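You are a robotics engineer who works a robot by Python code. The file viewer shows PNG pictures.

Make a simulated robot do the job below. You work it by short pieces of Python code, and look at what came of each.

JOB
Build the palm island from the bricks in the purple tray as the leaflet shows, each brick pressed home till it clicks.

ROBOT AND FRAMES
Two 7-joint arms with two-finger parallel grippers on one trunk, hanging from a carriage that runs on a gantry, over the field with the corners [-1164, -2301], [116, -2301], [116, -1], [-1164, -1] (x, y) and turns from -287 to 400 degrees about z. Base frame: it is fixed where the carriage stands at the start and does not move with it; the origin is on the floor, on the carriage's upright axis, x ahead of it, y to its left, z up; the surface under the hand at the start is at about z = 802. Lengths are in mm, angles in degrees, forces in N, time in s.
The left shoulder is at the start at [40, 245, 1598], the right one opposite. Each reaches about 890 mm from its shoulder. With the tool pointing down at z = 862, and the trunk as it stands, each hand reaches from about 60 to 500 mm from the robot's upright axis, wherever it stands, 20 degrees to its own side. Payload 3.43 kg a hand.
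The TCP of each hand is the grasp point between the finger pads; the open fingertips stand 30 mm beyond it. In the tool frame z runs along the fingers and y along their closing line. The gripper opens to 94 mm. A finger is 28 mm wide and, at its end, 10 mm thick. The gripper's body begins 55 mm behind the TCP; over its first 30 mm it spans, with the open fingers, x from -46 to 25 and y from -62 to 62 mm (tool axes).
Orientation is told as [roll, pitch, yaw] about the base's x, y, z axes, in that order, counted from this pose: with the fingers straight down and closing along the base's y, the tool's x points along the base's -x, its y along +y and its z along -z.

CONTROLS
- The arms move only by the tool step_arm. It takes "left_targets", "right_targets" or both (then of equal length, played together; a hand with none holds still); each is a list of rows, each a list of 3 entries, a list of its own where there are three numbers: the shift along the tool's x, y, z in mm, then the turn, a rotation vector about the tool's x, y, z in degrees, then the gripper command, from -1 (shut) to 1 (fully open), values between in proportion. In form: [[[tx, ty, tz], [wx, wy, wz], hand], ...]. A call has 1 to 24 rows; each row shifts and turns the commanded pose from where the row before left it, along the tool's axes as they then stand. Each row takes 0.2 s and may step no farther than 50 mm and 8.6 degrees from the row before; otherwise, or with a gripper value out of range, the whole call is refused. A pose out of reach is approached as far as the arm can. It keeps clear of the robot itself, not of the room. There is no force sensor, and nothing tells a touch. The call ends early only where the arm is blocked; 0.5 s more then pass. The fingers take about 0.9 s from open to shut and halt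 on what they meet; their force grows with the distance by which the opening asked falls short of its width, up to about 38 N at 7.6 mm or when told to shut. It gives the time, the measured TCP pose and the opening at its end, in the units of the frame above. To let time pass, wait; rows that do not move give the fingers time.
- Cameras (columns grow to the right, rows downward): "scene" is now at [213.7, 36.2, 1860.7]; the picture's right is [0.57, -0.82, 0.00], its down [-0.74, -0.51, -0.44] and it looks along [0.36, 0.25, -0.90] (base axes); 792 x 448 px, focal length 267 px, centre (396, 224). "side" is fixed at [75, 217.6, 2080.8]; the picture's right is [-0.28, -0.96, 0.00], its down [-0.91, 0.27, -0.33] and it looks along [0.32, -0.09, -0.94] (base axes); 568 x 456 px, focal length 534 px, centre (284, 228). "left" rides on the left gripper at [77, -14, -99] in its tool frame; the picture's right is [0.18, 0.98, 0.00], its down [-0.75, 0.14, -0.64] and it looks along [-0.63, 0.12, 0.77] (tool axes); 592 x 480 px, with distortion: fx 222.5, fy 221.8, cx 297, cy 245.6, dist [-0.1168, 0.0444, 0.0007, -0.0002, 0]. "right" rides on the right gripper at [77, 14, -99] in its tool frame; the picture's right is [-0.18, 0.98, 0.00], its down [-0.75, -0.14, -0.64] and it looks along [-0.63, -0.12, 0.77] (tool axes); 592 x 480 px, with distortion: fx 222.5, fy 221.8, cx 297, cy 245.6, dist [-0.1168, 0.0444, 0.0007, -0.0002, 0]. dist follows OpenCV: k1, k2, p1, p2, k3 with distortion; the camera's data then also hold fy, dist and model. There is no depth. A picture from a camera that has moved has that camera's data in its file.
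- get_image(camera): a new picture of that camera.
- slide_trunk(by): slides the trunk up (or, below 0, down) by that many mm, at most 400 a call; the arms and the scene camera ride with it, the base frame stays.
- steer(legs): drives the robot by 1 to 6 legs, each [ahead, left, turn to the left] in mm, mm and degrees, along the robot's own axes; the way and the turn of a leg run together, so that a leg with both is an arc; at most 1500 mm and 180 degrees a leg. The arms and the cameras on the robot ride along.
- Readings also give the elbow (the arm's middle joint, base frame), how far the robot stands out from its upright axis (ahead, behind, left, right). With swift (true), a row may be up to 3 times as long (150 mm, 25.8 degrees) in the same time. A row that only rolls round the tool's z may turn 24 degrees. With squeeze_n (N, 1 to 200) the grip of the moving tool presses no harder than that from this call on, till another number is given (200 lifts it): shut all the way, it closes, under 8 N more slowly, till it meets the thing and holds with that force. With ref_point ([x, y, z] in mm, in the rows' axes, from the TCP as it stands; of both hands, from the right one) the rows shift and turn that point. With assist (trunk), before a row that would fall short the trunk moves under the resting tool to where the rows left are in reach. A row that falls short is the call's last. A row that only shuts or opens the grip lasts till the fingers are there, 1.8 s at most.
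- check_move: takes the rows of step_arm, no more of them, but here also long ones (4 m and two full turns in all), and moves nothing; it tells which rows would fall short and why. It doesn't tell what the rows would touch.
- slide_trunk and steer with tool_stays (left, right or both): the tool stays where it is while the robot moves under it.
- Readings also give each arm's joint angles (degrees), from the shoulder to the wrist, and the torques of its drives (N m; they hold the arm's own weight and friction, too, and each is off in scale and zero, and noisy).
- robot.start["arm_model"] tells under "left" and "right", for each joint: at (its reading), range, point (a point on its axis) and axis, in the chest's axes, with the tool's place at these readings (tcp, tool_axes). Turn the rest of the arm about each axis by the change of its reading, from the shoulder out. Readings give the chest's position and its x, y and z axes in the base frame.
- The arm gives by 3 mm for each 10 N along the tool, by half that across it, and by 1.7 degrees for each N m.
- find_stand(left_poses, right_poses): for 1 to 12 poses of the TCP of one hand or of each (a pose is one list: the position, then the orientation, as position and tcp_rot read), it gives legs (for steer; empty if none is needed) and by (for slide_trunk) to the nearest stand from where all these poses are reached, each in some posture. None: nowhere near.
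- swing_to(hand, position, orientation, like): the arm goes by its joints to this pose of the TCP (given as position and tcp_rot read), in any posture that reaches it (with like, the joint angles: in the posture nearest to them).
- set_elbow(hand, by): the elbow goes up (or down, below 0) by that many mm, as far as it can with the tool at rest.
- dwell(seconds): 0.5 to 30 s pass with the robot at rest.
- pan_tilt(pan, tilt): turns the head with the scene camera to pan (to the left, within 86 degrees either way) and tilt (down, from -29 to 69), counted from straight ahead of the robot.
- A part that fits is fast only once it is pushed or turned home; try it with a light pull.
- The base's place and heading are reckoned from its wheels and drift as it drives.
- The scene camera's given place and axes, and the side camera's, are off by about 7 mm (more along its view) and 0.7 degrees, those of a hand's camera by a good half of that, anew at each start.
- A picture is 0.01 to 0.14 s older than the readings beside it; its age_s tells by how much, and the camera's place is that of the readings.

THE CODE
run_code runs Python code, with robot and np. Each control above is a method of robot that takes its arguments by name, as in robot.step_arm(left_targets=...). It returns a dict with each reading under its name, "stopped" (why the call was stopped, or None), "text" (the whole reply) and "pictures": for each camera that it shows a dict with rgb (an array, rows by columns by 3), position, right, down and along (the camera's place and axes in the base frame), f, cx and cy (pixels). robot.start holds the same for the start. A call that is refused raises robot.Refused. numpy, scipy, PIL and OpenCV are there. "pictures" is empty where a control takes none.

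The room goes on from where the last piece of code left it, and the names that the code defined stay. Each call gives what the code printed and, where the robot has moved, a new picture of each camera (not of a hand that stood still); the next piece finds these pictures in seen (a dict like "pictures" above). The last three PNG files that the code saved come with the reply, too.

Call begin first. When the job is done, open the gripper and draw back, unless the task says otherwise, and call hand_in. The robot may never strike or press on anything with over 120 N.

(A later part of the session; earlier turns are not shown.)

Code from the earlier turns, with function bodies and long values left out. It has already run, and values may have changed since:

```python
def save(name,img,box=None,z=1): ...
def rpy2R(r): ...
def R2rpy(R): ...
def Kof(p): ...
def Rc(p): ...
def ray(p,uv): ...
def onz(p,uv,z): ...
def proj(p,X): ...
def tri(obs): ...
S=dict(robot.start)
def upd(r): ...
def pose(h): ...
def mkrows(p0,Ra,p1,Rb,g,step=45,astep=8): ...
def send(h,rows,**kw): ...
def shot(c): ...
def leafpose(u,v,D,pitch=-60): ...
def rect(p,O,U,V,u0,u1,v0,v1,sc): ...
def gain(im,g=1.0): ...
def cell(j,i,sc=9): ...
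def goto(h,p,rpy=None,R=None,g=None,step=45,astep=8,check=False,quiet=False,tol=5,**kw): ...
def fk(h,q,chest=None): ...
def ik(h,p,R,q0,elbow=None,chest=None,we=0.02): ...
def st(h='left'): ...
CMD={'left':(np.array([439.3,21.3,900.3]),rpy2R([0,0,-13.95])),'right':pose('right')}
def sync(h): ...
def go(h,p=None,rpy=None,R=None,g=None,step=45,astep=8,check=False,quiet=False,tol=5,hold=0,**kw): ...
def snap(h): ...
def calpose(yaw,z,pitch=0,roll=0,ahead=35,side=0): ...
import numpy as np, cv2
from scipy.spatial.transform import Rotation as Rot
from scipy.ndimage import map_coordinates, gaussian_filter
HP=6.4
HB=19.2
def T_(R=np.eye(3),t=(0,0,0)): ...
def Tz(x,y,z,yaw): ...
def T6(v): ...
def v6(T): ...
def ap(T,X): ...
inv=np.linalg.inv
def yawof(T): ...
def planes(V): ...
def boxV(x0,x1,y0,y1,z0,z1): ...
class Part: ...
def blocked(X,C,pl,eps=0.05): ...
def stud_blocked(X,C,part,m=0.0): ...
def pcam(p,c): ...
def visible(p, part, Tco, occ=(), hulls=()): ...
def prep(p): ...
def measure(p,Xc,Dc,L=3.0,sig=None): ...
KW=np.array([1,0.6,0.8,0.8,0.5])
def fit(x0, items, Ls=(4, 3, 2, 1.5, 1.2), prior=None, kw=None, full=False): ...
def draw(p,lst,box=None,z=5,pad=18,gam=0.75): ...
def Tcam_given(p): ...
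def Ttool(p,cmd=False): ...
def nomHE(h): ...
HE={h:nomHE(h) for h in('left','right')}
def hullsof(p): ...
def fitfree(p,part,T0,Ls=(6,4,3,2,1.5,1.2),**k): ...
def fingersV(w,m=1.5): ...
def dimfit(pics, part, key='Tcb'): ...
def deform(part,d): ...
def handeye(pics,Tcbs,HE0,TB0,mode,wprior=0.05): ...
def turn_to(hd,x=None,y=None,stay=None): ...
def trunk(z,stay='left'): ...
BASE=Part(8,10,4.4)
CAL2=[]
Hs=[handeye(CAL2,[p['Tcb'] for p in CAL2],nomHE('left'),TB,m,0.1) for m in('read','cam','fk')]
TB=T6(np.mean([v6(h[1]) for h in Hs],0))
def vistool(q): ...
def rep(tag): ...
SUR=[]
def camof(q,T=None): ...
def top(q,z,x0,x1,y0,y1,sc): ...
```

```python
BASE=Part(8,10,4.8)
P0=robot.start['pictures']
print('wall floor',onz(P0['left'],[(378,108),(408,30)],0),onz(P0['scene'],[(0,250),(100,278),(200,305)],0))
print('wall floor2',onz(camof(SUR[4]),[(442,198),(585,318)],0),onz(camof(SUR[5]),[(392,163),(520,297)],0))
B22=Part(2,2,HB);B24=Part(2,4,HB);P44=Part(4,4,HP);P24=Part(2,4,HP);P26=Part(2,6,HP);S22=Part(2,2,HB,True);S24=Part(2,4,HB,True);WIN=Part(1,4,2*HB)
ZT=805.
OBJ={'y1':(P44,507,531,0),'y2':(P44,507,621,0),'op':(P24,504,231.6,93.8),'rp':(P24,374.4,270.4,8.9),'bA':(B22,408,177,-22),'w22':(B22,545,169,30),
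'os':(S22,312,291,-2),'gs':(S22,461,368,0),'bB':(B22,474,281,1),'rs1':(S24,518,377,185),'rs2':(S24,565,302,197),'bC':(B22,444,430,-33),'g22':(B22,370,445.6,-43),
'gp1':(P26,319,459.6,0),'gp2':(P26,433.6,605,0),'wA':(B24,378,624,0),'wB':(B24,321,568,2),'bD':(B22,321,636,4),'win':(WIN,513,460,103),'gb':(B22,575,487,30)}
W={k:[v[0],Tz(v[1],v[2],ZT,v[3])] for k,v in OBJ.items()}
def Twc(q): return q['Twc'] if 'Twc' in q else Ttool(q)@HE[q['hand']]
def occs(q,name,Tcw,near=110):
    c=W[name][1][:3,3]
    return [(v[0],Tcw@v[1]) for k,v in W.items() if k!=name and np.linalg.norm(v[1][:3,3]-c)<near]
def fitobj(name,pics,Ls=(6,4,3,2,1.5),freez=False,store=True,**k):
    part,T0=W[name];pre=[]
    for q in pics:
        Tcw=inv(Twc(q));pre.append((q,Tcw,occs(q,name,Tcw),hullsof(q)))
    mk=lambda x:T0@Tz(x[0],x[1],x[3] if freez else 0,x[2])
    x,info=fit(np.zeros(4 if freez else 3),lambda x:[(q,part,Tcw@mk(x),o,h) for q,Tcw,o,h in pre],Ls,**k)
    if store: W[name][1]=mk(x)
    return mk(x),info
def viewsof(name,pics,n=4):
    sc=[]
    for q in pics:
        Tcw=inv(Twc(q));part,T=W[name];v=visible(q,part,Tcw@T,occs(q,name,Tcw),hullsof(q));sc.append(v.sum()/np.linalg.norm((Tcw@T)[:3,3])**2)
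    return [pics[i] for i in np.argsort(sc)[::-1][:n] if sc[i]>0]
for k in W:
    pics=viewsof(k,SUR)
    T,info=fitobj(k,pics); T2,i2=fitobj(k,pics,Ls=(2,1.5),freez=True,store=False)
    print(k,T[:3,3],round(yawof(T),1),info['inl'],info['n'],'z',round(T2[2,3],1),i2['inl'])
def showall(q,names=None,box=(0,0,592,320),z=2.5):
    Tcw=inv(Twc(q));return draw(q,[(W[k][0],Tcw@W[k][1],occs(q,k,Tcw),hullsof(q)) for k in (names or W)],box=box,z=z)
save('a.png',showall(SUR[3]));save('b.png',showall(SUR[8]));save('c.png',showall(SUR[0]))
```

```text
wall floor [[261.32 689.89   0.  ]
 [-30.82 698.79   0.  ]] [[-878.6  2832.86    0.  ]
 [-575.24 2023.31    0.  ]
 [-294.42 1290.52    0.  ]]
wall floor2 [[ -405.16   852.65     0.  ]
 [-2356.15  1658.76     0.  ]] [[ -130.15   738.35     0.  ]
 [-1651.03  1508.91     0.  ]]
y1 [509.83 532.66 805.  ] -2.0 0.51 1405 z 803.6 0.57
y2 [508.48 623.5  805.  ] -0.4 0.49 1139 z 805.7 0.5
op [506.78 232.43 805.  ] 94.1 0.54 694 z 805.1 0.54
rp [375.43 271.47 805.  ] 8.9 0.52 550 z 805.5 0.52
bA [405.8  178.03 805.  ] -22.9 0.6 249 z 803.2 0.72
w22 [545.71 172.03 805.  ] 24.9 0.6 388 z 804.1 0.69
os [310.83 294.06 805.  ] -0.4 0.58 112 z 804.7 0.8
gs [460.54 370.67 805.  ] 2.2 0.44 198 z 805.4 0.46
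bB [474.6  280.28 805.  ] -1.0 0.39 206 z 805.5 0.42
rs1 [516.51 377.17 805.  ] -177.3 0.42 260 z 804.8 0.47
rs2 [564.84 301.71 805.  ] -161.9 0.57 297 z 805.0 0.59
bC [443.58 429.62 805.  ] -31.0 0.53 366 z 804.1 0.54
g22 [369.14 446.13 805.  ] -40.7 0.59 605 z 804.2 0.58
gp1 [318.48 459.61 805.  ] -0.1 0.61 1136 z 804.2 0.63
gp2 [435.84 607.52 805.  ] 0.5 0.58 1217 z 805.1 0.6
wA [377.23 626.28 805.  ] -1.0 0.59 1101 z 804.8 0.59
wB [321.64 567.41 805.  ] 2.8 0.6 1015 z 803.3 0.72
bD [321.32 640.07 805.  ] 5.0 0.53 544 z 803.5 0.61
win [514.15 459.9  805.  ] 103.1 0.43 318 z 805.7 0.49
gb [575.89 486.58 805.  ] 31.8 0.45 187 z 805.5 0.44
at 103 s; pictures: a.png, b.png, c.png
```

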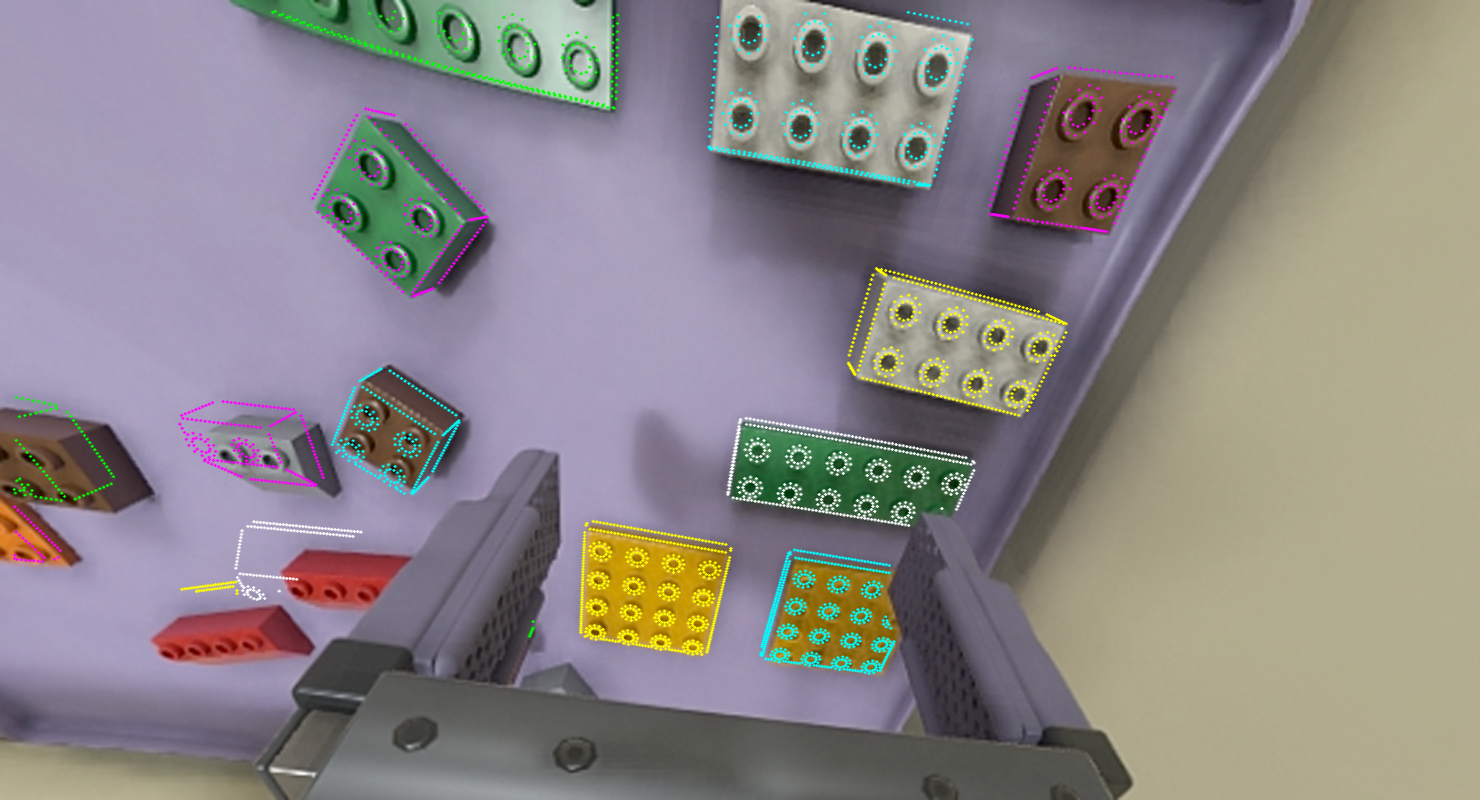

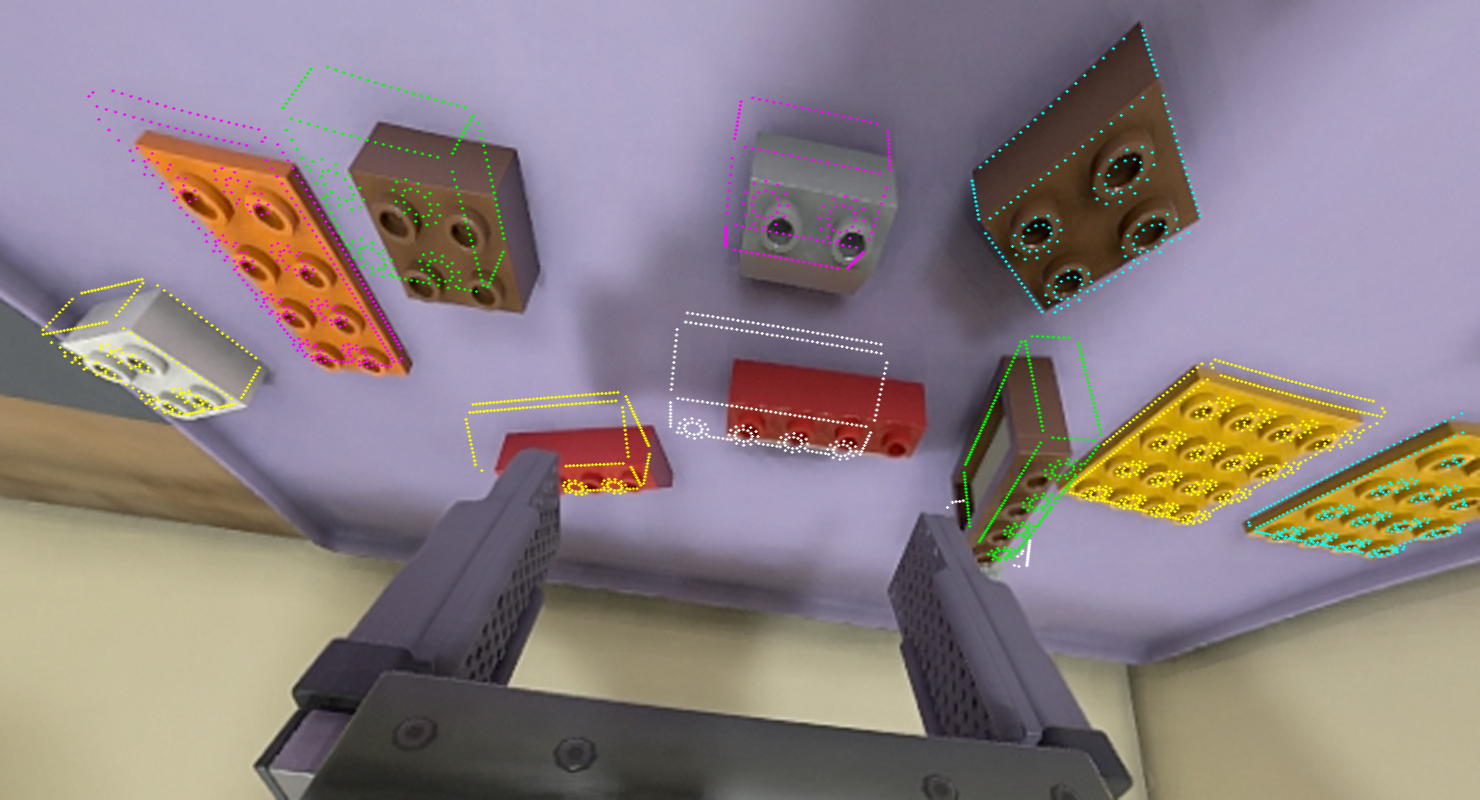

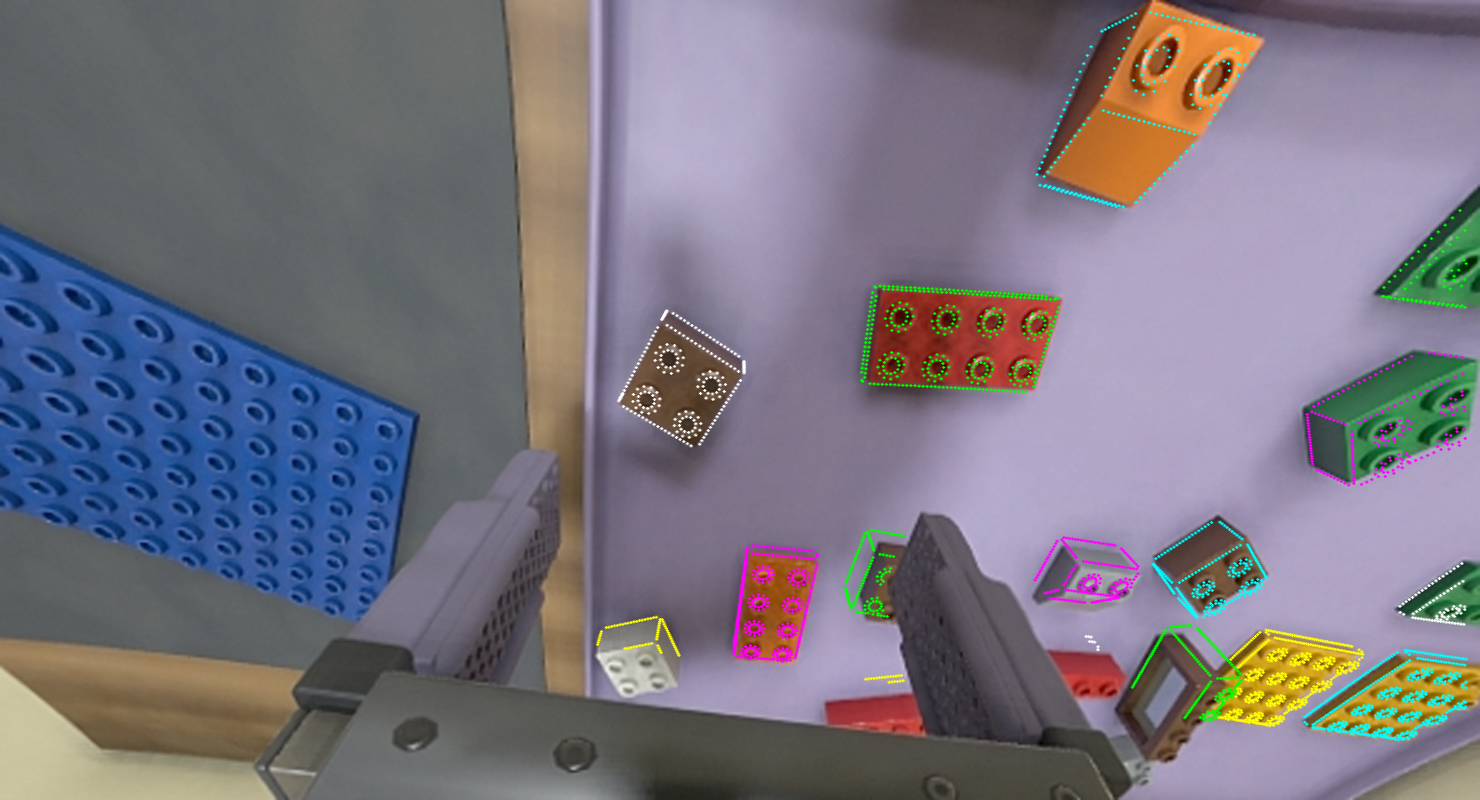

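```python
def tensor(p,sg):
    key=('J',sg)
    if key not in p:
        f=np.sqrt(p['rgb'].astype(np.float32)+8)*22
        gx=np.stack([gaussian_filter(f[...,c],sg,order=(0,1)) for c in range(3)],-1);gy=np.stack([gaussian_filter(f[...,c],sg,order=(1,0)) for c in range(3)],-1)
        p[key]=((gx*gx).sum(2),(gx*gy).sum(2),(gy*gy).sum(2))
    return p[key]
def escore(p,part,Tco,v,shifts,sg):
    # shifts: (n,3) in the camera frame
    X=ap(Tco,part.X[v]);D=part.D[v]@Tco[:3,:3].T;w=np.array([1,0.8,0.8,0.7,0.2])[part.K[v]]
    t=pcam(p,X+D*.1)-pcam(p,X);t/=np.linalg.norm(t,axis=1,keepdims=True)+1e-9;nx,ny=-t[:,1],t[:,0]
    uv=pcam(p,X[None]+shifts[:,None]);J=[map_coordinates(A,[uv[...,1],uv[...,0]],order=1,mode='constant') for A in tensor(p,sg)]
    a=np.sqrt(np.maximum(J[0]*nx*nx+2*J[1]*nx*ny+J[2]*ny*ny,0));b=np.sqrt(np.maximum(J[0]*ny*ny-2*J[1]*nx*ny+J[2]*nx*nx,0))
    e=np.maximum(a-b,0);return ((e/(e+8))*w).sum(1)
def coarse(part,T0,pre,rng=16,st=1.5,yr=8,ys=2,sg=1.1):
    g=np.arange(-rng,rng+.01,st);G=np.array([[a,b,0] for a in g for b in g]);best=(-1,None)
    for dy in np.arange(-yr,yr+.01,ys):
        T=T0@Tz(0,0,0,dy);sc=0
        for q,Tcw,o,h in pre:
            v=visible(q,part,Tcw@T,o,h)
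            if v.sum(): sc=sc+escore(q,part,Tcw@T,v,G@(Tcw@T0)[:3,:3].T,sg)
        if np.max(sc)>best[0]: i=np.argmax(sc);best=(sc[i],T0@Tz(G[i,0],G[i,1],0,dy))
    return best[1]
def locate(name,pics,rng=16,yr=8,**k):
    pre=[(q,inv(Twc(q)),occs(q,name,inv(Twc(q))),hullsof(q)) for q in pics]
    W[name][1]=coarse(W[name][0],W[name][1],pre,rng=rng,yr=yr)
    return fitobj(name,pics,Ls=(2.5,2,1.5),**k)
ZT=804.3
for k in W:
    W[k][1][2,3]=ZT
    pics=viewsof(k,SUR,3)
    T,info=locate(k,pics,rng=20); T2,i2=fitobj(k,pics,Ls=(2,1.5),freez=True,store=False)
    print(k,T[:3,3],round(yawof(T),1),info['inl'],info['n'],'z',round(T2[2,3],1),i2['inl'])
save('a.png',showall(SUR[3]));save('b.png',showall(SUR[8]));save('c.png',showall(SUR[7]))
def cross(obs):
    A=[];b=[]
    for p,uv in obs:
        d=ray(p,uv)[0][:2];d/=np.linalg.norm(d);n=np.array([-d[1],d[0]]);A.append(n);b.append(n@p['position'][:2])
    return np.linalg.lstsq(np.array(A),np.array(b),rcond=None)[0:2]
print(cross([(camof(SUR[8]),(454,295)),(camof(SUR[9]),(525,320)),(camof(SUR[4]),(20,248)),(P0['scene'],(305,30))]))
```

```text
y1 [510.52 532.63 804.3 ] -2.3 0.58 1181 z 803.5 0.62
y2 [511.2  625.83 804.3 ] 1.3 0.59 988 z 801.8 0.73
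op [510.48 232.95 804.3 ] 94.2 0.56 694 z 802.9 0.68
rp [374.78 274.5  804.3 ] 9.8 0.51 633 z 803.1 0.58
bA [406.06 177.97 804.3 ] -23.0 0.69 265 z 802.4 0.68
w22 [548.5  172.79 804.3 ] 27.3 0.6 363 z 803.3 0.65
os [309.85 294.77 804.3 ] -3.7 0.66 155 z 801.0 0.75
gs [464.02 376.79 804.3 ] 1.6 0.63 297 z 803.6 0.65
bB [480.67 288.76 804.3 ] 0.7 0.51 317 z 803.6 0.57
rs1 [526.17 395.33 804.3 ] -175.2 0.37 301 z 804.9 0.46
rs2 [579.17 311.58 804.3 ] -162.5 0.57 263 z 803.6 0.66
bC [441.26 431.19 804.3 ] -31.2 0.72 394 z 802.9 0.81
g22 [369.37 446.04 804.3 ] -40.4 0.72 443 z 803.7 0.69
gp1 [318.32 460.08 804.3 ] 0.1 0.7 908 z 803.9 0.7
gp2 [436.69 607.39 804.3 ] 1.2 0.62 886 z 802.8 0.72
wA [377.16 626.22 804.3 ] -1.0 0.64 810 z 804.0 0.63
wB [321.88 567.52 804.3 ] 2.4 0.6 773 z 803.5 0.75
bD [320.98 640.52 804.3 ] 4.1 0.62 457 z 803.3 0.67
win [520.97 459.42 804.3 ] 102.1 0.57 356 z 804.0 0.58
gb [588.51 487.16 804.3 ] 31.9 0.5 309 z 803.3 0.61
(array([737.44, 709.48]), array([18.05]))
at 103 s; pictures: a.png, b.png, c.png
```

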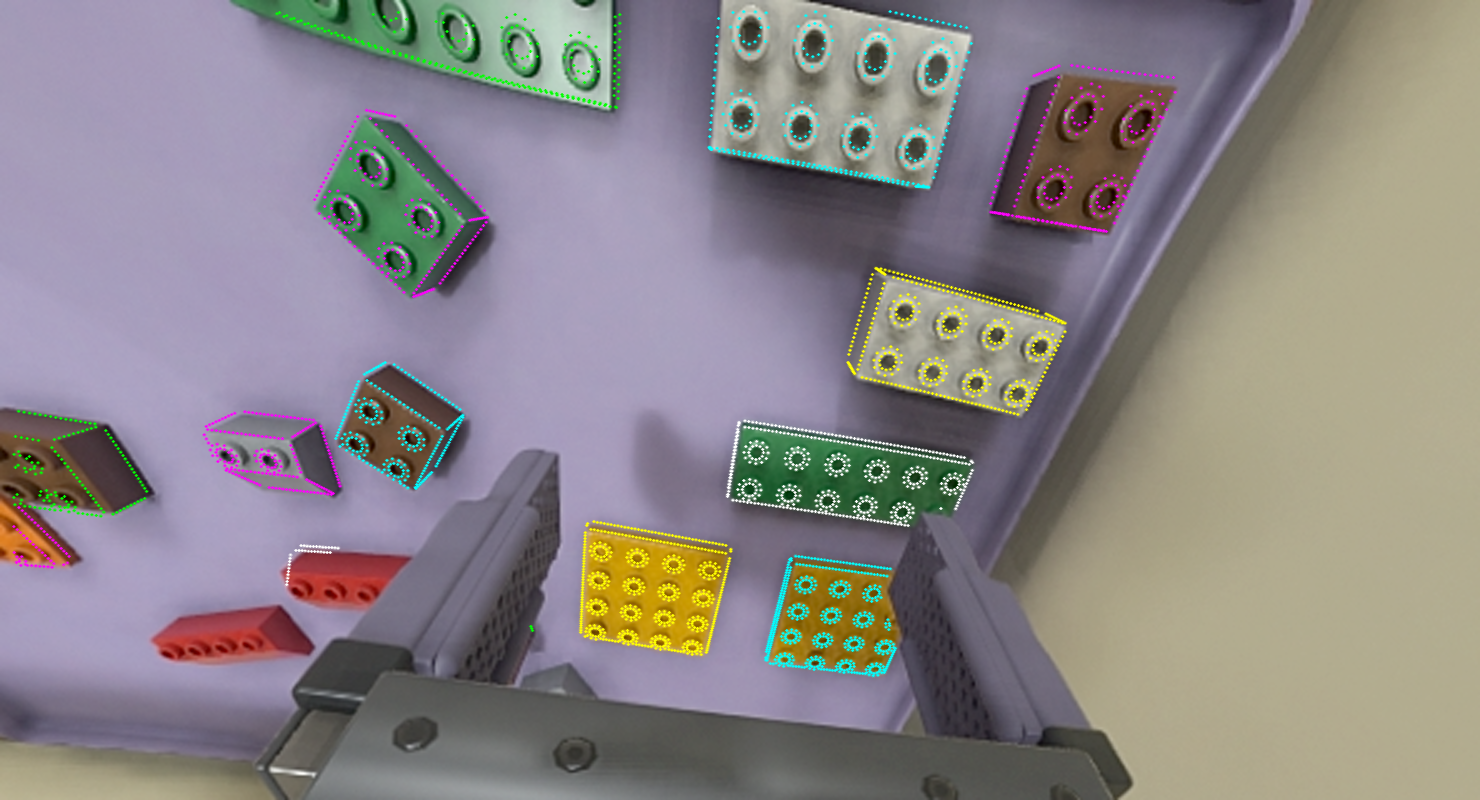

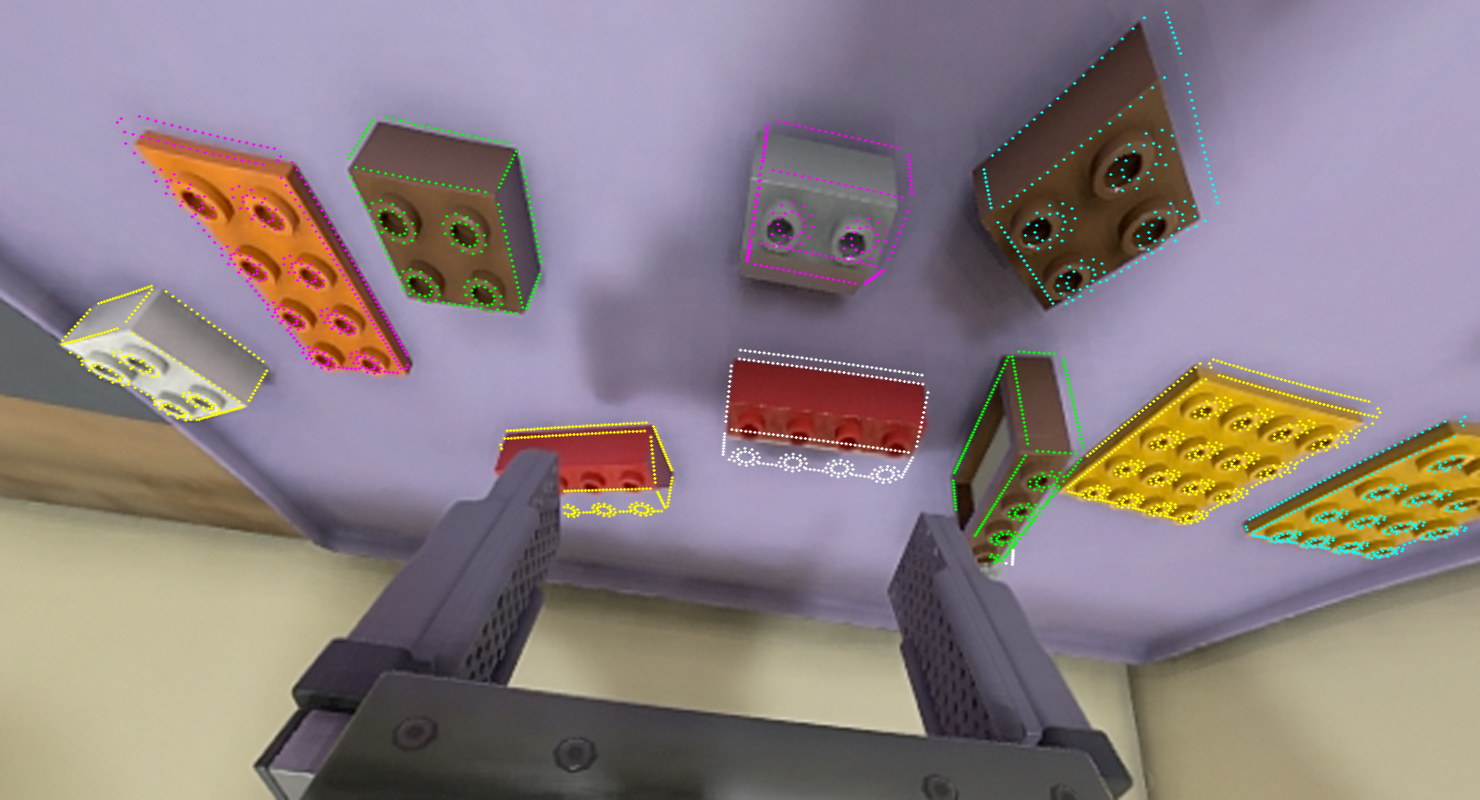

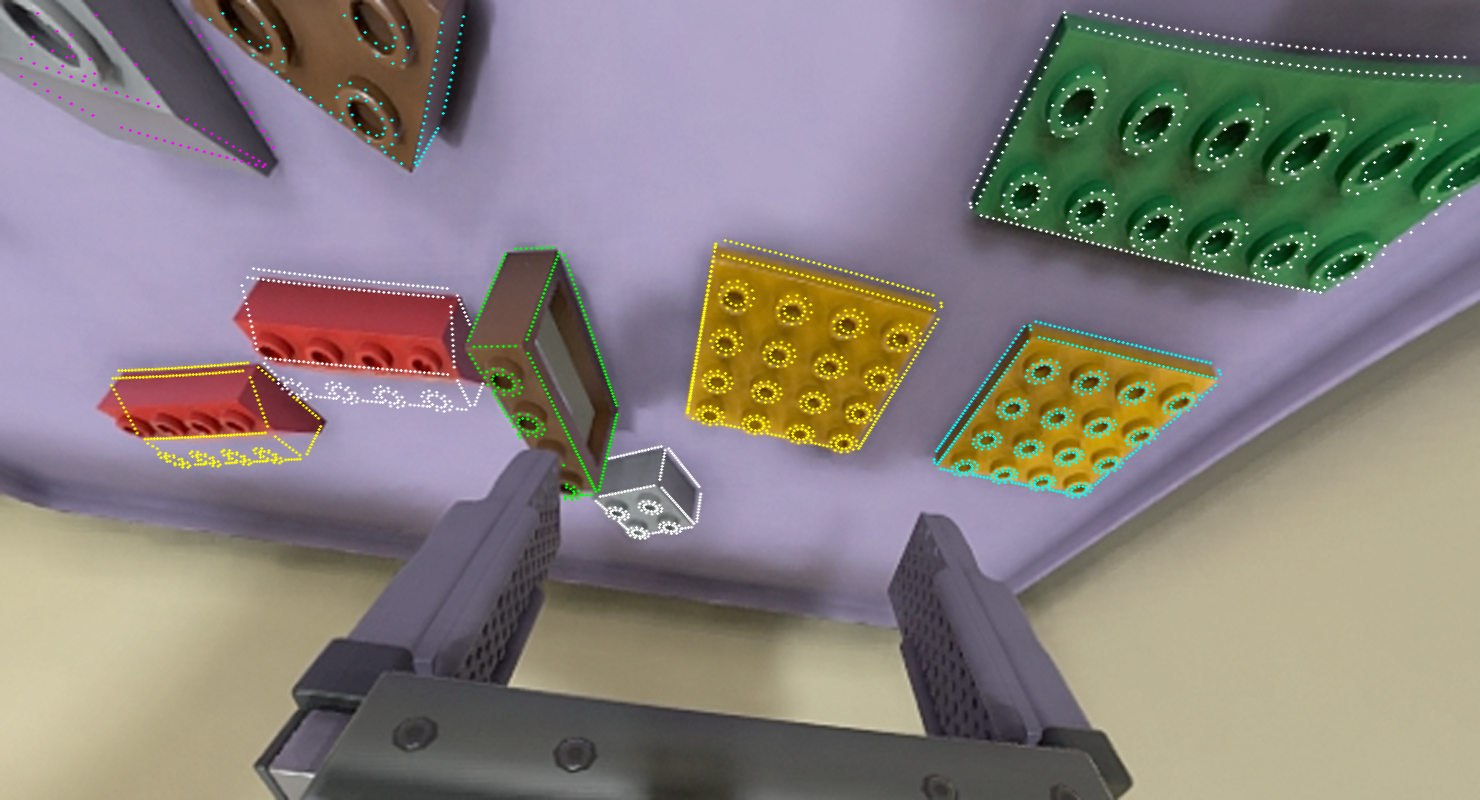

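```python
from scipy.sparse import lil_matrix
for k,yw in(('rs1',4),('rs2',17.5)):
    T=W[k][1];W[k][1]=Tz(T[0,3],T[1,3],ZT,yw);T,info=locate(k,viewsof(k,SUR,3),rng=12);print(k,T[:3,3],yawof(T),info['inl'])
def geomX(part,X,K,g):
    # g: scale, plate h, brick h, stud h, outline, lip
    X=X.copy();h=part.h;dh=g[1] if h<10 else g[2]*h/HB
    z=X[:,2].copy();X[:,2]+=np.clip(z/h,0,1)*dh*(z>4.01 if part.slope else 1)+(K>=3)*g[3]
    if part.slope: X[:,2]+=g[5]*np.where(z<=4.01,z/4,0)
    e=K<3;X[e,0]*=1+g[4]/part.a;X[e,1]*=1+g[4]/part.b;X[:,:2]*=1+g[0]/100
    return X
names=list(W);npic=len(SUR);no=len(names)
xb=np.zeros(6+1+6+3*no+6*npic)
W0={k:W[k][1].copy() for k in names};HE0=HE['left'].copy()
def unpack(x):
    g=x[:6];zf=x[6];H=HE0@T6(x[7:13])
    To=[W0[k]@Tz(x[13+3*i],x[14+3*i],zf,x[15+3*i]) for i,k in enumerate(names)]
    o=13+3*no;Tc=[inv(Ttool(q)@T6(x[o+6*j:o+6*j+6])@H) for j,q in enumerate(SUR)]
    return g,To,Tc
for L in(3,2.5,2,1.5,1.2):
    g,To,Tc=unpack(xb);M=[]
    for i,k in enumerate(names): W[k][1]=To[i]
    for j,q in enumerate(SUR):
        hl=hullsof(q)
        for i,k in enumerate(names):
            part=W[k][0];T=Tc[j]@To[i]
            if T[2,3]<30 or np.linalg.norm(T[:3,3])>330: continue
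            v=visible(q,part,T,occs(q,k,Tc[j]),hl)&(part.K!=4)
            if v.sum()<15: continue
            X=geomX(part,part.X[v],part.K[v],g);m,n,w=measure(q,ap(T,X),part.D[v]@T[:3,:3].T,L);M.append((j,i,part,v,m,n,np.sqrt(w*KW[part.K[v]])))
    def f(x):
        g,To,Tc=unpack(x);out=[((pcam(SUR[j],ap(Tc[j]@To[i],geomX(part,part.X[v],part.K[v],g)))-m)*n).sum(1)*w*0.5 for j,i,part,v,m,n,w in M]
        return np.concatenate(out)
    N=sum(len(m[4]) for m in M);o=13+3*no
    pw=np.r_[np.ones(7)*.01,np.array([1/.3,1/.3,1/1.,1/.1,1/.1,1/.1]),np.ones(3*no)*.001,np.tile([1/.55]*3+[1/.08]*3,npic)]*0.35
    for it in range(2):
        r0=f(xb);J=np.zeros((N,len(xb)));rowj=np.concatenate([[m[0]]*len(m[4]) for m in M]);rowi=np.concatenate([[m[1]]*len(m[4]) for m in M])
        for a in range(13): e=np.zeros(len(xb));e[a]=1e-3;J[:,a]=(f(xb+e)-r0)/1e-3
        for a in range(3): e=np.zeros(len(xb));e[13+a:o:3]=1e-3;J[np.arange(N),13+3*rowi+a]=(f(xb+e)-r0)/1e-3
        for a in range(6): e=np.zeros(len(xb));e[o+a::6]=1e-3;J[np.arange(N),o+6*rowj+a]=(f(xb+e)-r0)/1e-3
        ww=1/(1+(r0/(0.12*L))**2);Hh=(J*ww[:,None]).T@J+np.diag(pw**2);xb=xb-np.linalg.solve(Hh,J.T@(ww*r0)+pw**2*xb)
    print(L,'geom',xb[:6],'floor',ZT+xb[6],'HE',xb[7:13],np.median(np.abs(f(xb)))*2)
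print(np.sqrt(np.diag(inv(Hh)))[:13]*.35);print(xb[o:].reshape(-1,6))
```

```text
rs1 [527.9  397.45 804.3 ] 5.614228991202668 0.59
rs2 [579.37 311.92 804.3 ] 16.683882333445634 0.55
3 geom [-0.33 -0.67 -0.44  0.18 -0.05  0.81] floor 804.3482807173884 HE [ 0.07 -0.09 -0.97 -0.05 -0.1   0.07] 0.27116002263124195
2.5 geom [-0.24 -0.75 -0.49  0.18 -0.06  1.96] floor 804.0872867586362 HE [ 0.14 -0.08 -1.19 -0.07 -0.17  0.02] 0.20129027351318063
2 geom [-0.17 -0.69 -0.49  0.16 -0.06  2.44] floor 803.8937478866376 HE [ 0.15 -0.03 -1.2  -0.07 -0.19 -0.02] 0.1867173063206556
1.5 geom [-0.15 -0.65 -0.49  0.16 -0.06  2.59] floor 803.8485506592626 HE [ 0.11  0.02 -1.24 -0.06 -0.18 -0.01] 0.17488592904099387
1.2 geom [-0.14 -0.59 -0.43  0.14 -0.06  2.66] floor 803.7512393095145 HE [ 0.06  0.06 -1.27 -0.04 -0.17  0.  ] 0.1606541427559919
[0.16 0.05 0.04 0.03 0.01 0.11 0.52 0.22 0.27 0.41 0.03 0.05 0.04]
[[-0.2  -0.08  0.18 -0.03 -0.   -0.03]
 [-0.79 -1.33  0.09  0.07  0.01 -0.03]
 [-0.24 -0.55  1.07  0.07 -0.04  0.03]
 [ 0.53  0.66 -0.59  0.04 -0.03 -0.04]
 [ 0.82 -0.23  0.16  0.03 -0.03 -0.01]
 [-0.41  0.13  0.06 -0.07 -0.01  0.13]
 [-0.19 -0.24 -0.22  0.02  0.09  0.07]
 [-0.11  0.73 -0.36 -0.01 -0.03 -0.06]
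 [ 0.71  0.34 -0.02 -0.03 -0.01  0.03]
 [ 0.01  0.76 -0.78 -0.01  0.02 -0.02]]
at 103 s; pictures: none, as the robot has not moved
```

```python
g,To,Tc=unpack(xb)
for i,k in enumerate(names): W[k][1]=To[i]
S22=Part(2,2,HB,True,lip=6.4);S24=Part(2,4,HB,True,lip=6.4)
for k in('os','gs'):W[k][0]=S22
for k in('rs1','rs2'):W[k][0]=S24
ZT=803.6
HE['left']=T6([77.55,-12.2,-100.3,-33.34,-27.76,76.15])
print({k:(np.round(W[k][1][:2,3],1).tolist(),round(yawof(W[k][1]),1)) for k in W})
go('left',[430,200,900],[0,0,0]);go('left',[440,-12,870],[0,0,-18.3],hold=1)
def basefit(q,TB0=None,occ=(),Ls=(3,2,1.5,1.2)):
    T0=inv(Twc(q))@(TB if TB0 is None else TB0);return fitfree(q,BASE,T0,Ls=Ls)
q=snap('left');T,info=basefit(q);print(v6(Twc(q)@T),info['inl'])
for z in(850,846,844,843,842,841,840,839,838):
    go('left',[440,-12,z],hold=2,quiet=True);q=snap('left');T,info=basefit(q);Tt=inv(T)@inv(HE['left'])
    print(z,'tool in plate',Tt[:3,3],R2rpy(Tt[:3,:3]),'read',q['tcp'],info['inl'],S['left_joint torques'])
    if Tt[2,3]+802.5-z>2.8: break
qt=q
go('left',[440,-12,860],hold=1)
save('a.png',qt['rgb'],(150,100,450,290),4)
```

```text
{'y1': ([512.4, 532.3], np.float64(-2.4)), 'y2': ([512.1, 627.2], np.float64(1.4)), 'op': ([511.2, 232.9], np.float64(93.9)), 'rp': ([375.1, 273.0], np.float64(9.3)), 'bA': ([406.3, 177.1], np.float64(-22.8)), 'w22': ([548.0, 171.2], np.float64(24.9)), 'os': ([309.3, 294.9], np.float64(-4.1)), 'gs': ([465.0, 374.9], np.float64(1.9)), 'bB': ([480.1, 288.0], np.float64(1.2)), 'rs1': ([528.8, 395.9], np.float64(5.3)), 'rs2': ([579.9, 311.9], np.float64(17.6)), 'bC': ([441.8, 429.9], np.float64(-31.2)), 'g22': ([369.0, 444.8], np.float64(-40.5)), 'gp1': ([318.2, 459.0], np.float64(-0.0)), 'gp2': ([436.8, 608.5], np.float64(1.1)), 'wA': ([377.5, 627.0], np.float64(-0.9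)), 'wB': ([321.4, 568.0], np.float64(2.6)), 'bD': ([321.0, 641.9], np.float64(4.5)), 'win': ([522.0, 458.7], np.float64(103.3)), 'gb': ([591.1, 485.9], np.float64(31.7))}
left [431.3, 199.6, 900.8] [0.2, -0.4, 0.1] 94.0 err [ 1.3 -0.4  0.8]
left [441.6, -12.8, 869.5] [0.2, 0.2, -18.1] 94.0 err [ 1.6 -0.8 -0.5]
[473.94 -22.92 801.98  -0.05  -0.11 -18.34] 0.97
850 tool in plate [-33.89  -1.27  46.4 ] [0.13 0.31 0.25] read [441.  -13.3 849.3] 0.97 [9.44, -7.7, -0.78, 9.04, 0.06, -0.07, 0.02]
846 tool in plate [-33.92  -1.42  42.95] [0.12 0.27 0.25] read [442.1 -13.1 844.6] 0.97 [9.92, -7.77, -0.6, 8.82, 0.03, -0.06, 0.03]
844 tool in plate [-34.06  -1.39  41.08] [0.13 0.31 0.27] read [440.5 -13.8 843.7] 0.97 [9.69, -7.64, -0.77, 8.9, 0.08, -0.07, 0.01]
843 tool in plate [-33.95  -1.43  40.19] [0.12 0.26 0.25] read [441.2 -11.9 844.1] 0.96 [9.7, -7.88, -0.87, 8.5, 0.11, -0.08, 0.04]
842 tool in plate [-33.92  -1.39  40.03] [-0.05  0.25  0.18] read [441.2 -11.9 843.9] 0.96 [8.8, -7.31, -0.56, 8.44, 0.06, 0.04, 0.0]
841 tool in plate [-33.92  -1.41  40.03] [-0.04  0.24  0.19] read [441.2 -11.9 843.9] 0.96 [9.11, -7.11, -0.82, 8.01, 0.08, 0.05, 0.05]
840 tool in plate [-33.96  -1.38  40.  ] [-0.06  0.15  0.18] read [441.2 -11.9 843.9] 0.96 [8.44, -5.66, -0.46, 7.32, 0.18, 0.05, 0.04]
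time: 111.3
left_position: [441.1, -11.8, 843.9]
left_tcp_rot: [0.0, 0.0, -18.2]
left_gripper_width: 94.0
left_joint angles: [4.8, -8.9, -35.2, 65.3, 15.9, -73.8, 2.5]
left_joint torques: [8.12, -5.58, -0.29, 6.42, 0.13, 0.19, 0.02]
left_elbow: [163.1, 178.0, 1161.6]
right_position: [368.8, -300.6, 1093.3]
right_tcp_rot: [0.2, 0.3, 0.0]
right_gripper_width: 94.0
right_joint angles: [50.5, 67.4, -72.8, 129.6, -83.8, -23.2, 148.6]
right_joint torques: [10.82, 5.96, 7.41, 2.68, -0.02, 0.03, -0.15]
right_elbow: [239.3, -549.5, 1394.7]
left joints allow a turn about the tool's z of: [330.0, 0.0]
trunk travel left (down, up): [-642.0, 139.0]
robot x, y, heading: [70.7, 2.1, 0.2]
stands out: [422.0, 94.0, 312.0, 620.0]
chest position: [69.1, -1.1, 1489.4]
chest axes: [[1.0, 0.0, 0.0001], [0.0, 1.0, 0.0], [-0.0001, 0.0, 1.0]]
head pan, tilt: [29.9, 55.1]
Traceback (most recent call last):
  File "code32", line 15, in <module>
    go('left',[440,-12,z],hold=2,quiet=True);q=snap('left');T,info=basefit(q);Tt=inv(T)@inv(HE['left'])
    ~~^^^^^^^^^^^^^^^^^^^^^^^^^^^^^^^^^^^^^^
  File "code18", line 18, in go
    print(r['text']); sync(h); raise RuntimeError('short of target')
                               ^^^^^^^^^^^^^^^^^^^^^^^^^^^^^^^^^^^^^
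RuntimeError: short of target
at 111 s; pictures: scene, left, side
```

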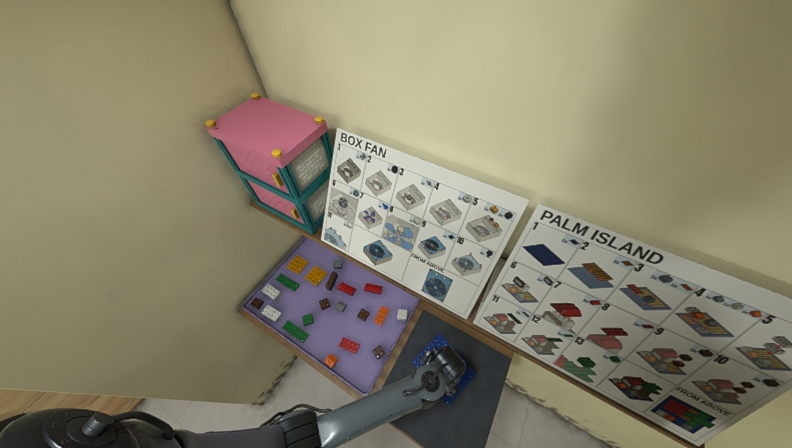

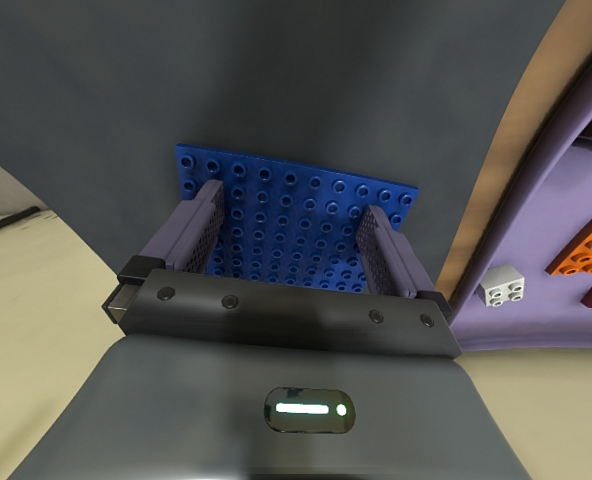

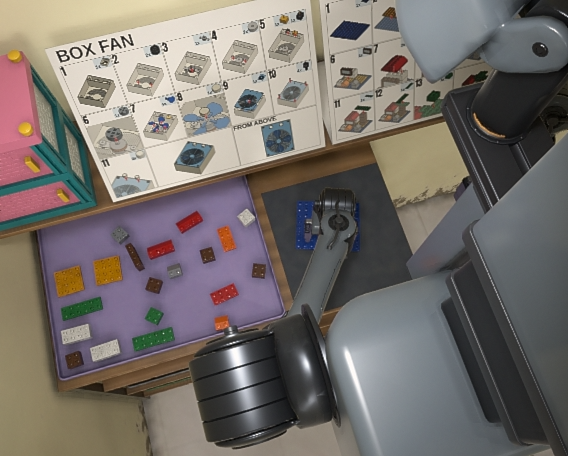

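```python
CMD['left']=(np.array([440,-12,839.]),rpy2R([0,0,-18.3]))
go('left',[440,-12,868],hold=1)
HE['left'][2,3]=-101.3
for k in W: W[k][1][2,3]=804.3
ZT=804.3
TB=Tz(474,-22.5,803.9,-18.35)
trunk(1430)
Rp=Rot.from_euler('z',-18.35,degrees=True).as_matrix()@rpy2R([0,-25,0])
go('left',ap(TB,[0,0,63]),R=Rp)
go('left',ap(TB,[73,0,61]),R=Rp,hold=1)
q=snap('left');T,info=basefit(q);Tt=inv(T)@inv(HE['left']);print('tool in plate',Tt[:3,3],R2rpy(Tt[:3,:3]),v6(Twc(q)@T),info['inl'],q['q'],S['left_elbow'])
```

```text
left [441.5, -10.5, 868.8] [0.0, -0.1, -18.1] 94.0 err [1.5 1.5 0.8]
trunk [68.3, -0.3, 1429.6] [441.2, -10.4, 868.8] [4.0, -3.9, -41.0, 83.6, 20.4, -89.1, 2.6]
left [473.0, -24.8, 866.0] [0.1, -25.0, -18.6] 94.0 err [-1.  -2.3 -0.9]
left [542.5, -46.9, 863.3] [0.0, -25.0, -18.6] 94.0 err [-0.79 -1.42 -1.6 ]
tool in plate [72.76 -2.2  60.5 ] [  0.13 -24.96  -0.31] [474.13 -22.04 802.75  -0.12  -0.02 -18.34] 0.94 [8.7, -6.2, -40.1, 73.8, 16.8, -60.1, 5.7] [182.8, 189.2, 1101.8]
at 116 s; pictures: scene, right, left, side
```

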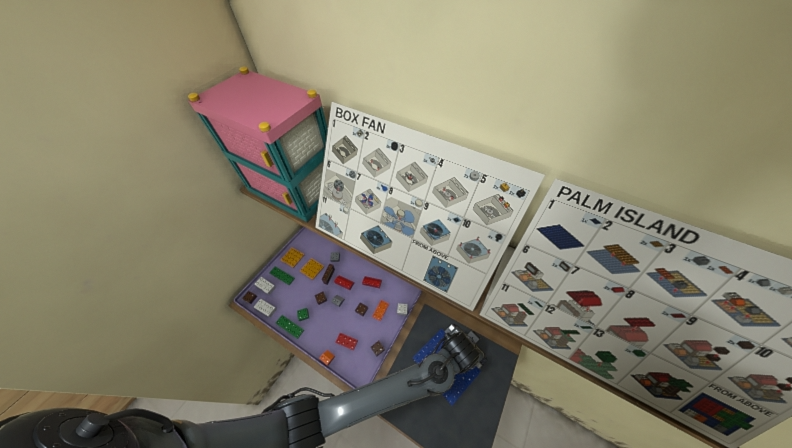

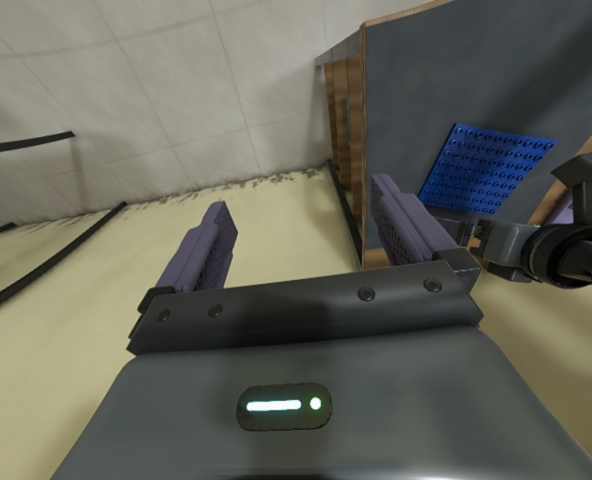

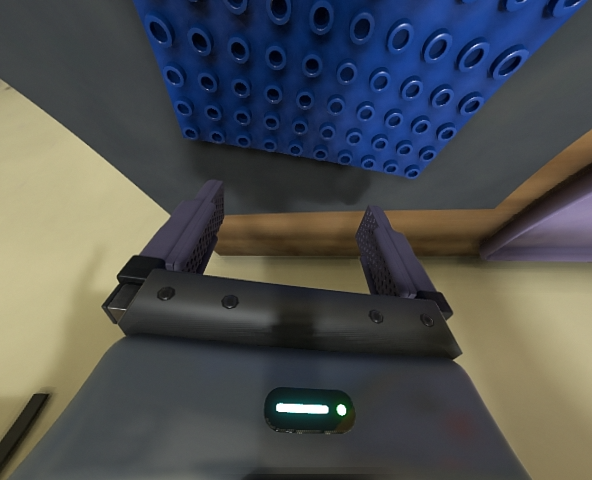

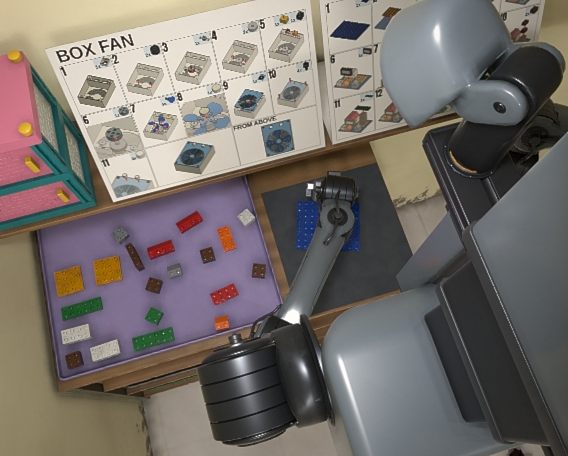

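```python
def toolinplate(q,TB0=None,Ls=(3,2,1.5,1.2)):
    T,info=basefit(q,TB0,Ls=Ls);return inv(T)@inv(HE['left']),Twc(q)@T,info
dW=lambda d:TB[:3,:3]@np.array(d,float)
go('left',CMD['left'][0]+dW([-2,2,-25.8]),step=12,hold=1)
q=snap('left');Tt,Tb,info=toolinplate(q);print(Tt[:3,3],v6(Tb),info['inl'],S['left_joint torques'])
for i in range(4):
    go('left',CMD['left'][0]+dW([-3,0,0]),hold=1,quiet=True)
    q=snap('left');Tt,Tb,info=toolinplate(q,Tb,Ls=(6,4,3,2,1.5));print(Tt[:3,3],v6(Tb),info['inl'],q['tcp']-q['cp'],S['left_joint torques'])
```

```text
left [541.5, -44.3, 839.6] [0.1, -25.0, -18.6] 94.0 err [-0.52 -1.35  0.5 ]
[70.99  0.54 34.78] [473.98 -22.59 804.69  -0.12  -0.09 -18.31] 0.93 [11.11, -7.67, 0.12, 9.9, 0.1, 0.4, 0.06]
[68.27 -0.   34.43] [474.1  -23.07 803.22  -0.13  -0.02 -18.36] 0.91 [-0.27 -2.49 -1.4 ] [11.0, -7.07, -0.2, 9.69, 0.21, 0.47, 0.01]
[65.92  0.38 35.04] [474.63 -21.97 803.57  -0.07  -0.06 -18.33] 0.91 [ 0.98 -1.23 -0.4 ] [10.42, -6.87, 0.09, 9.62, 0.05, 0.3, -0.01]
[64.72  0.24 35.54] [471.47 -22.62 804.25   0.08  -0.01 -18.25] 0.85 [-0.48 -2.58  0.7 ] [9.76, -6.62, -0.17, 9.21, 0.17, 0.19, -0.01]
[59.21  1.76 36.33] [472.66 -23.45 803.37   1.08   1.8  -18.  ] 0.47 [-0.13 -1.72 -1.4 ] [8.48, -6.08, -0.5, 8.22, 0.16, -0.12, 0.03]
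at 119 s; pictures: scene, left, side
```

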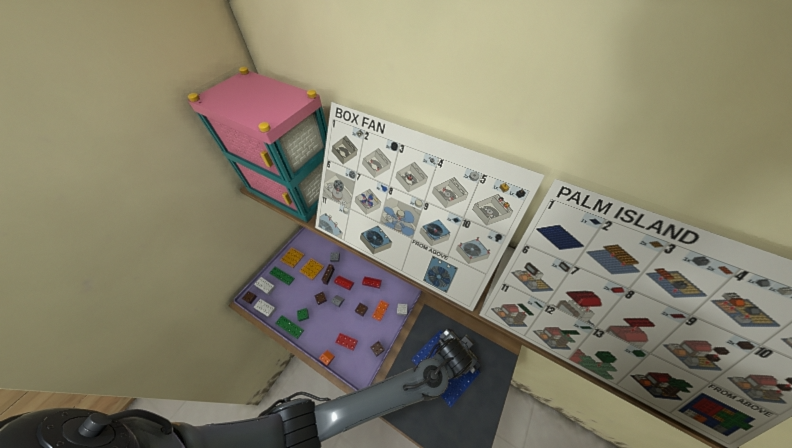

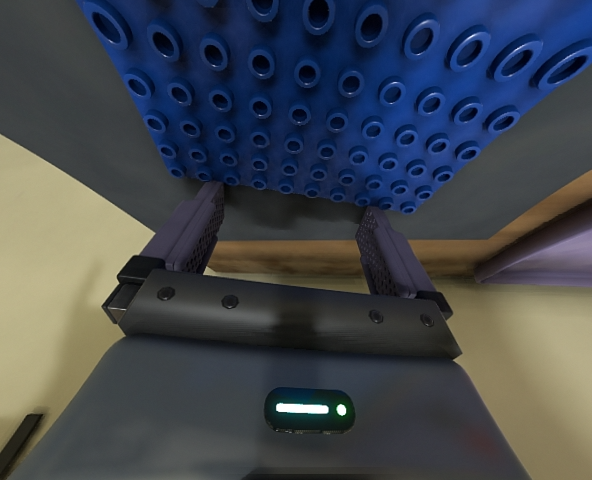

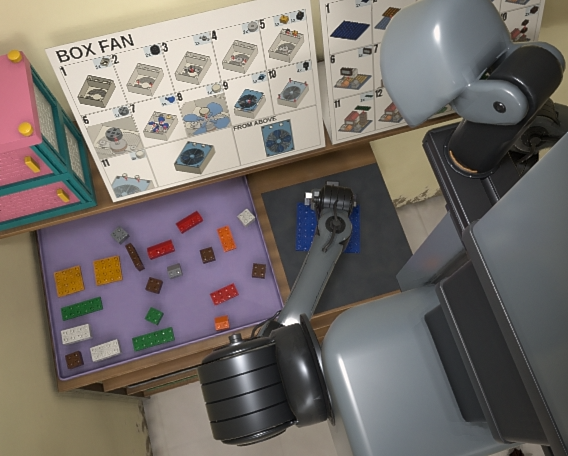

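```python
q=snap('left')
for xx in(64.7,62):
    T0=inv(T_(rpy2R([0,-25,0]),[xx,0.3,35.5])@HE['left'])
    T,info=fitfree(q,BASE,T0,Ls=(5,4,3,2,1.5));print((inv(T)@inv(HE['left']))[:3,3],R2rpy((inv(T)@inv(HE['left']))[:3,:3]),v6(Twc(q)@T),info['inl'],q['tcp']-q['cp'],S['left_joint torques'])
save('a.png',draw(q,[(BASE,T,(),hullsof(q))],box=(120,80,480,260),z=4))
```

```text
[64.84  0.39 35.43] [  0.11 -25.15  -0.23] [468.75 -20.8  802.45   0.01   0.15 -18.38] 0.9 [-0.13 -1.72 -1.4 ] [8.48, -6.08, -0.5, 8.22, 0.16, -0.12, 0.03]
[64.77  0.38 35.48] [  0.15 -25.2   -0.19] [468.81 -20.77 802.45  -0.01   0.21 -18.43] 0.91 [-0.13 -1.72 -1.4 ] [8.48, -6.08, -0.5, 8.22, 0.16, -0.12, 0.03]
at 119 s; pictures: a.png
```

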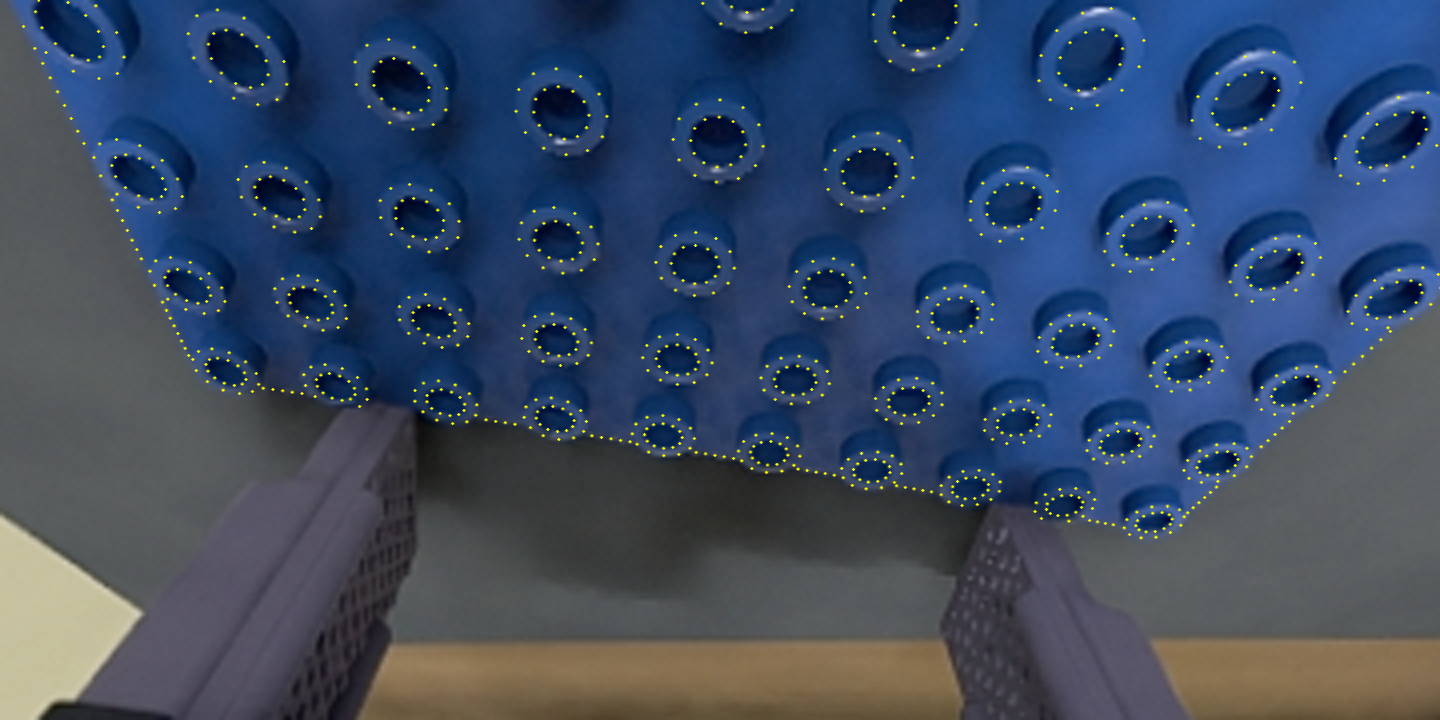

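```python
Tprev=T
for i in range(4):
    go('left',CMD['left'][0]+np.array([-14.3,6.0,-0.3 if i<2 else 0]),step=4,hold=1,quiet=True)
    q=snap('left');T,info=fitfree(q,BASE,Tprev,Ls=(5,4,3,2,1.5));Tprev=T
    print((inv(T)@inv(HE['left']))[:3,3],v6(Twc(q)@T),info['inl'],q['tcp']-q['cp'],S['left_joint torques'])
    if info['inl']<0.7: break
```

```text
[64.78  0.39 35.38] [453.74 -15.62 803.53  -0.01   0.1  -18.39] 0.9 [-0.93 -2.52 -0.  ] [7.62, -5.55, -0.18, 7.62, 0.09, -0.31, 0.01]
[65.06  0.43 35.22] [440.65  -9.09 804.32  -0.     0.12 -18.37] 0.91 [ 0.57 -2.02  0.9 ] [8.81, -6.24, 0.01, 9.06, 0.12, 0.21, 0.04]
[64.7   0.42 35.62] [426.85  -4.38 804.38   0.01   0.08 -18.47] 0.91 [ 0.67 -3.32  1.4 ] [6.38, -4.25, 0.12, 8.08, 0.08, -0.32, 0.0]
[64.81  0.49 35.37] [413.42   3.35 803.22   0.02   0.08 -18.44] 0.9 [ 1.67 -1.52 -0.  ] [5.08, -3.76, -0.29, 7.93, 0.08, -0.45, -0.05]
at 124 s; pictures: scene, left, side
```

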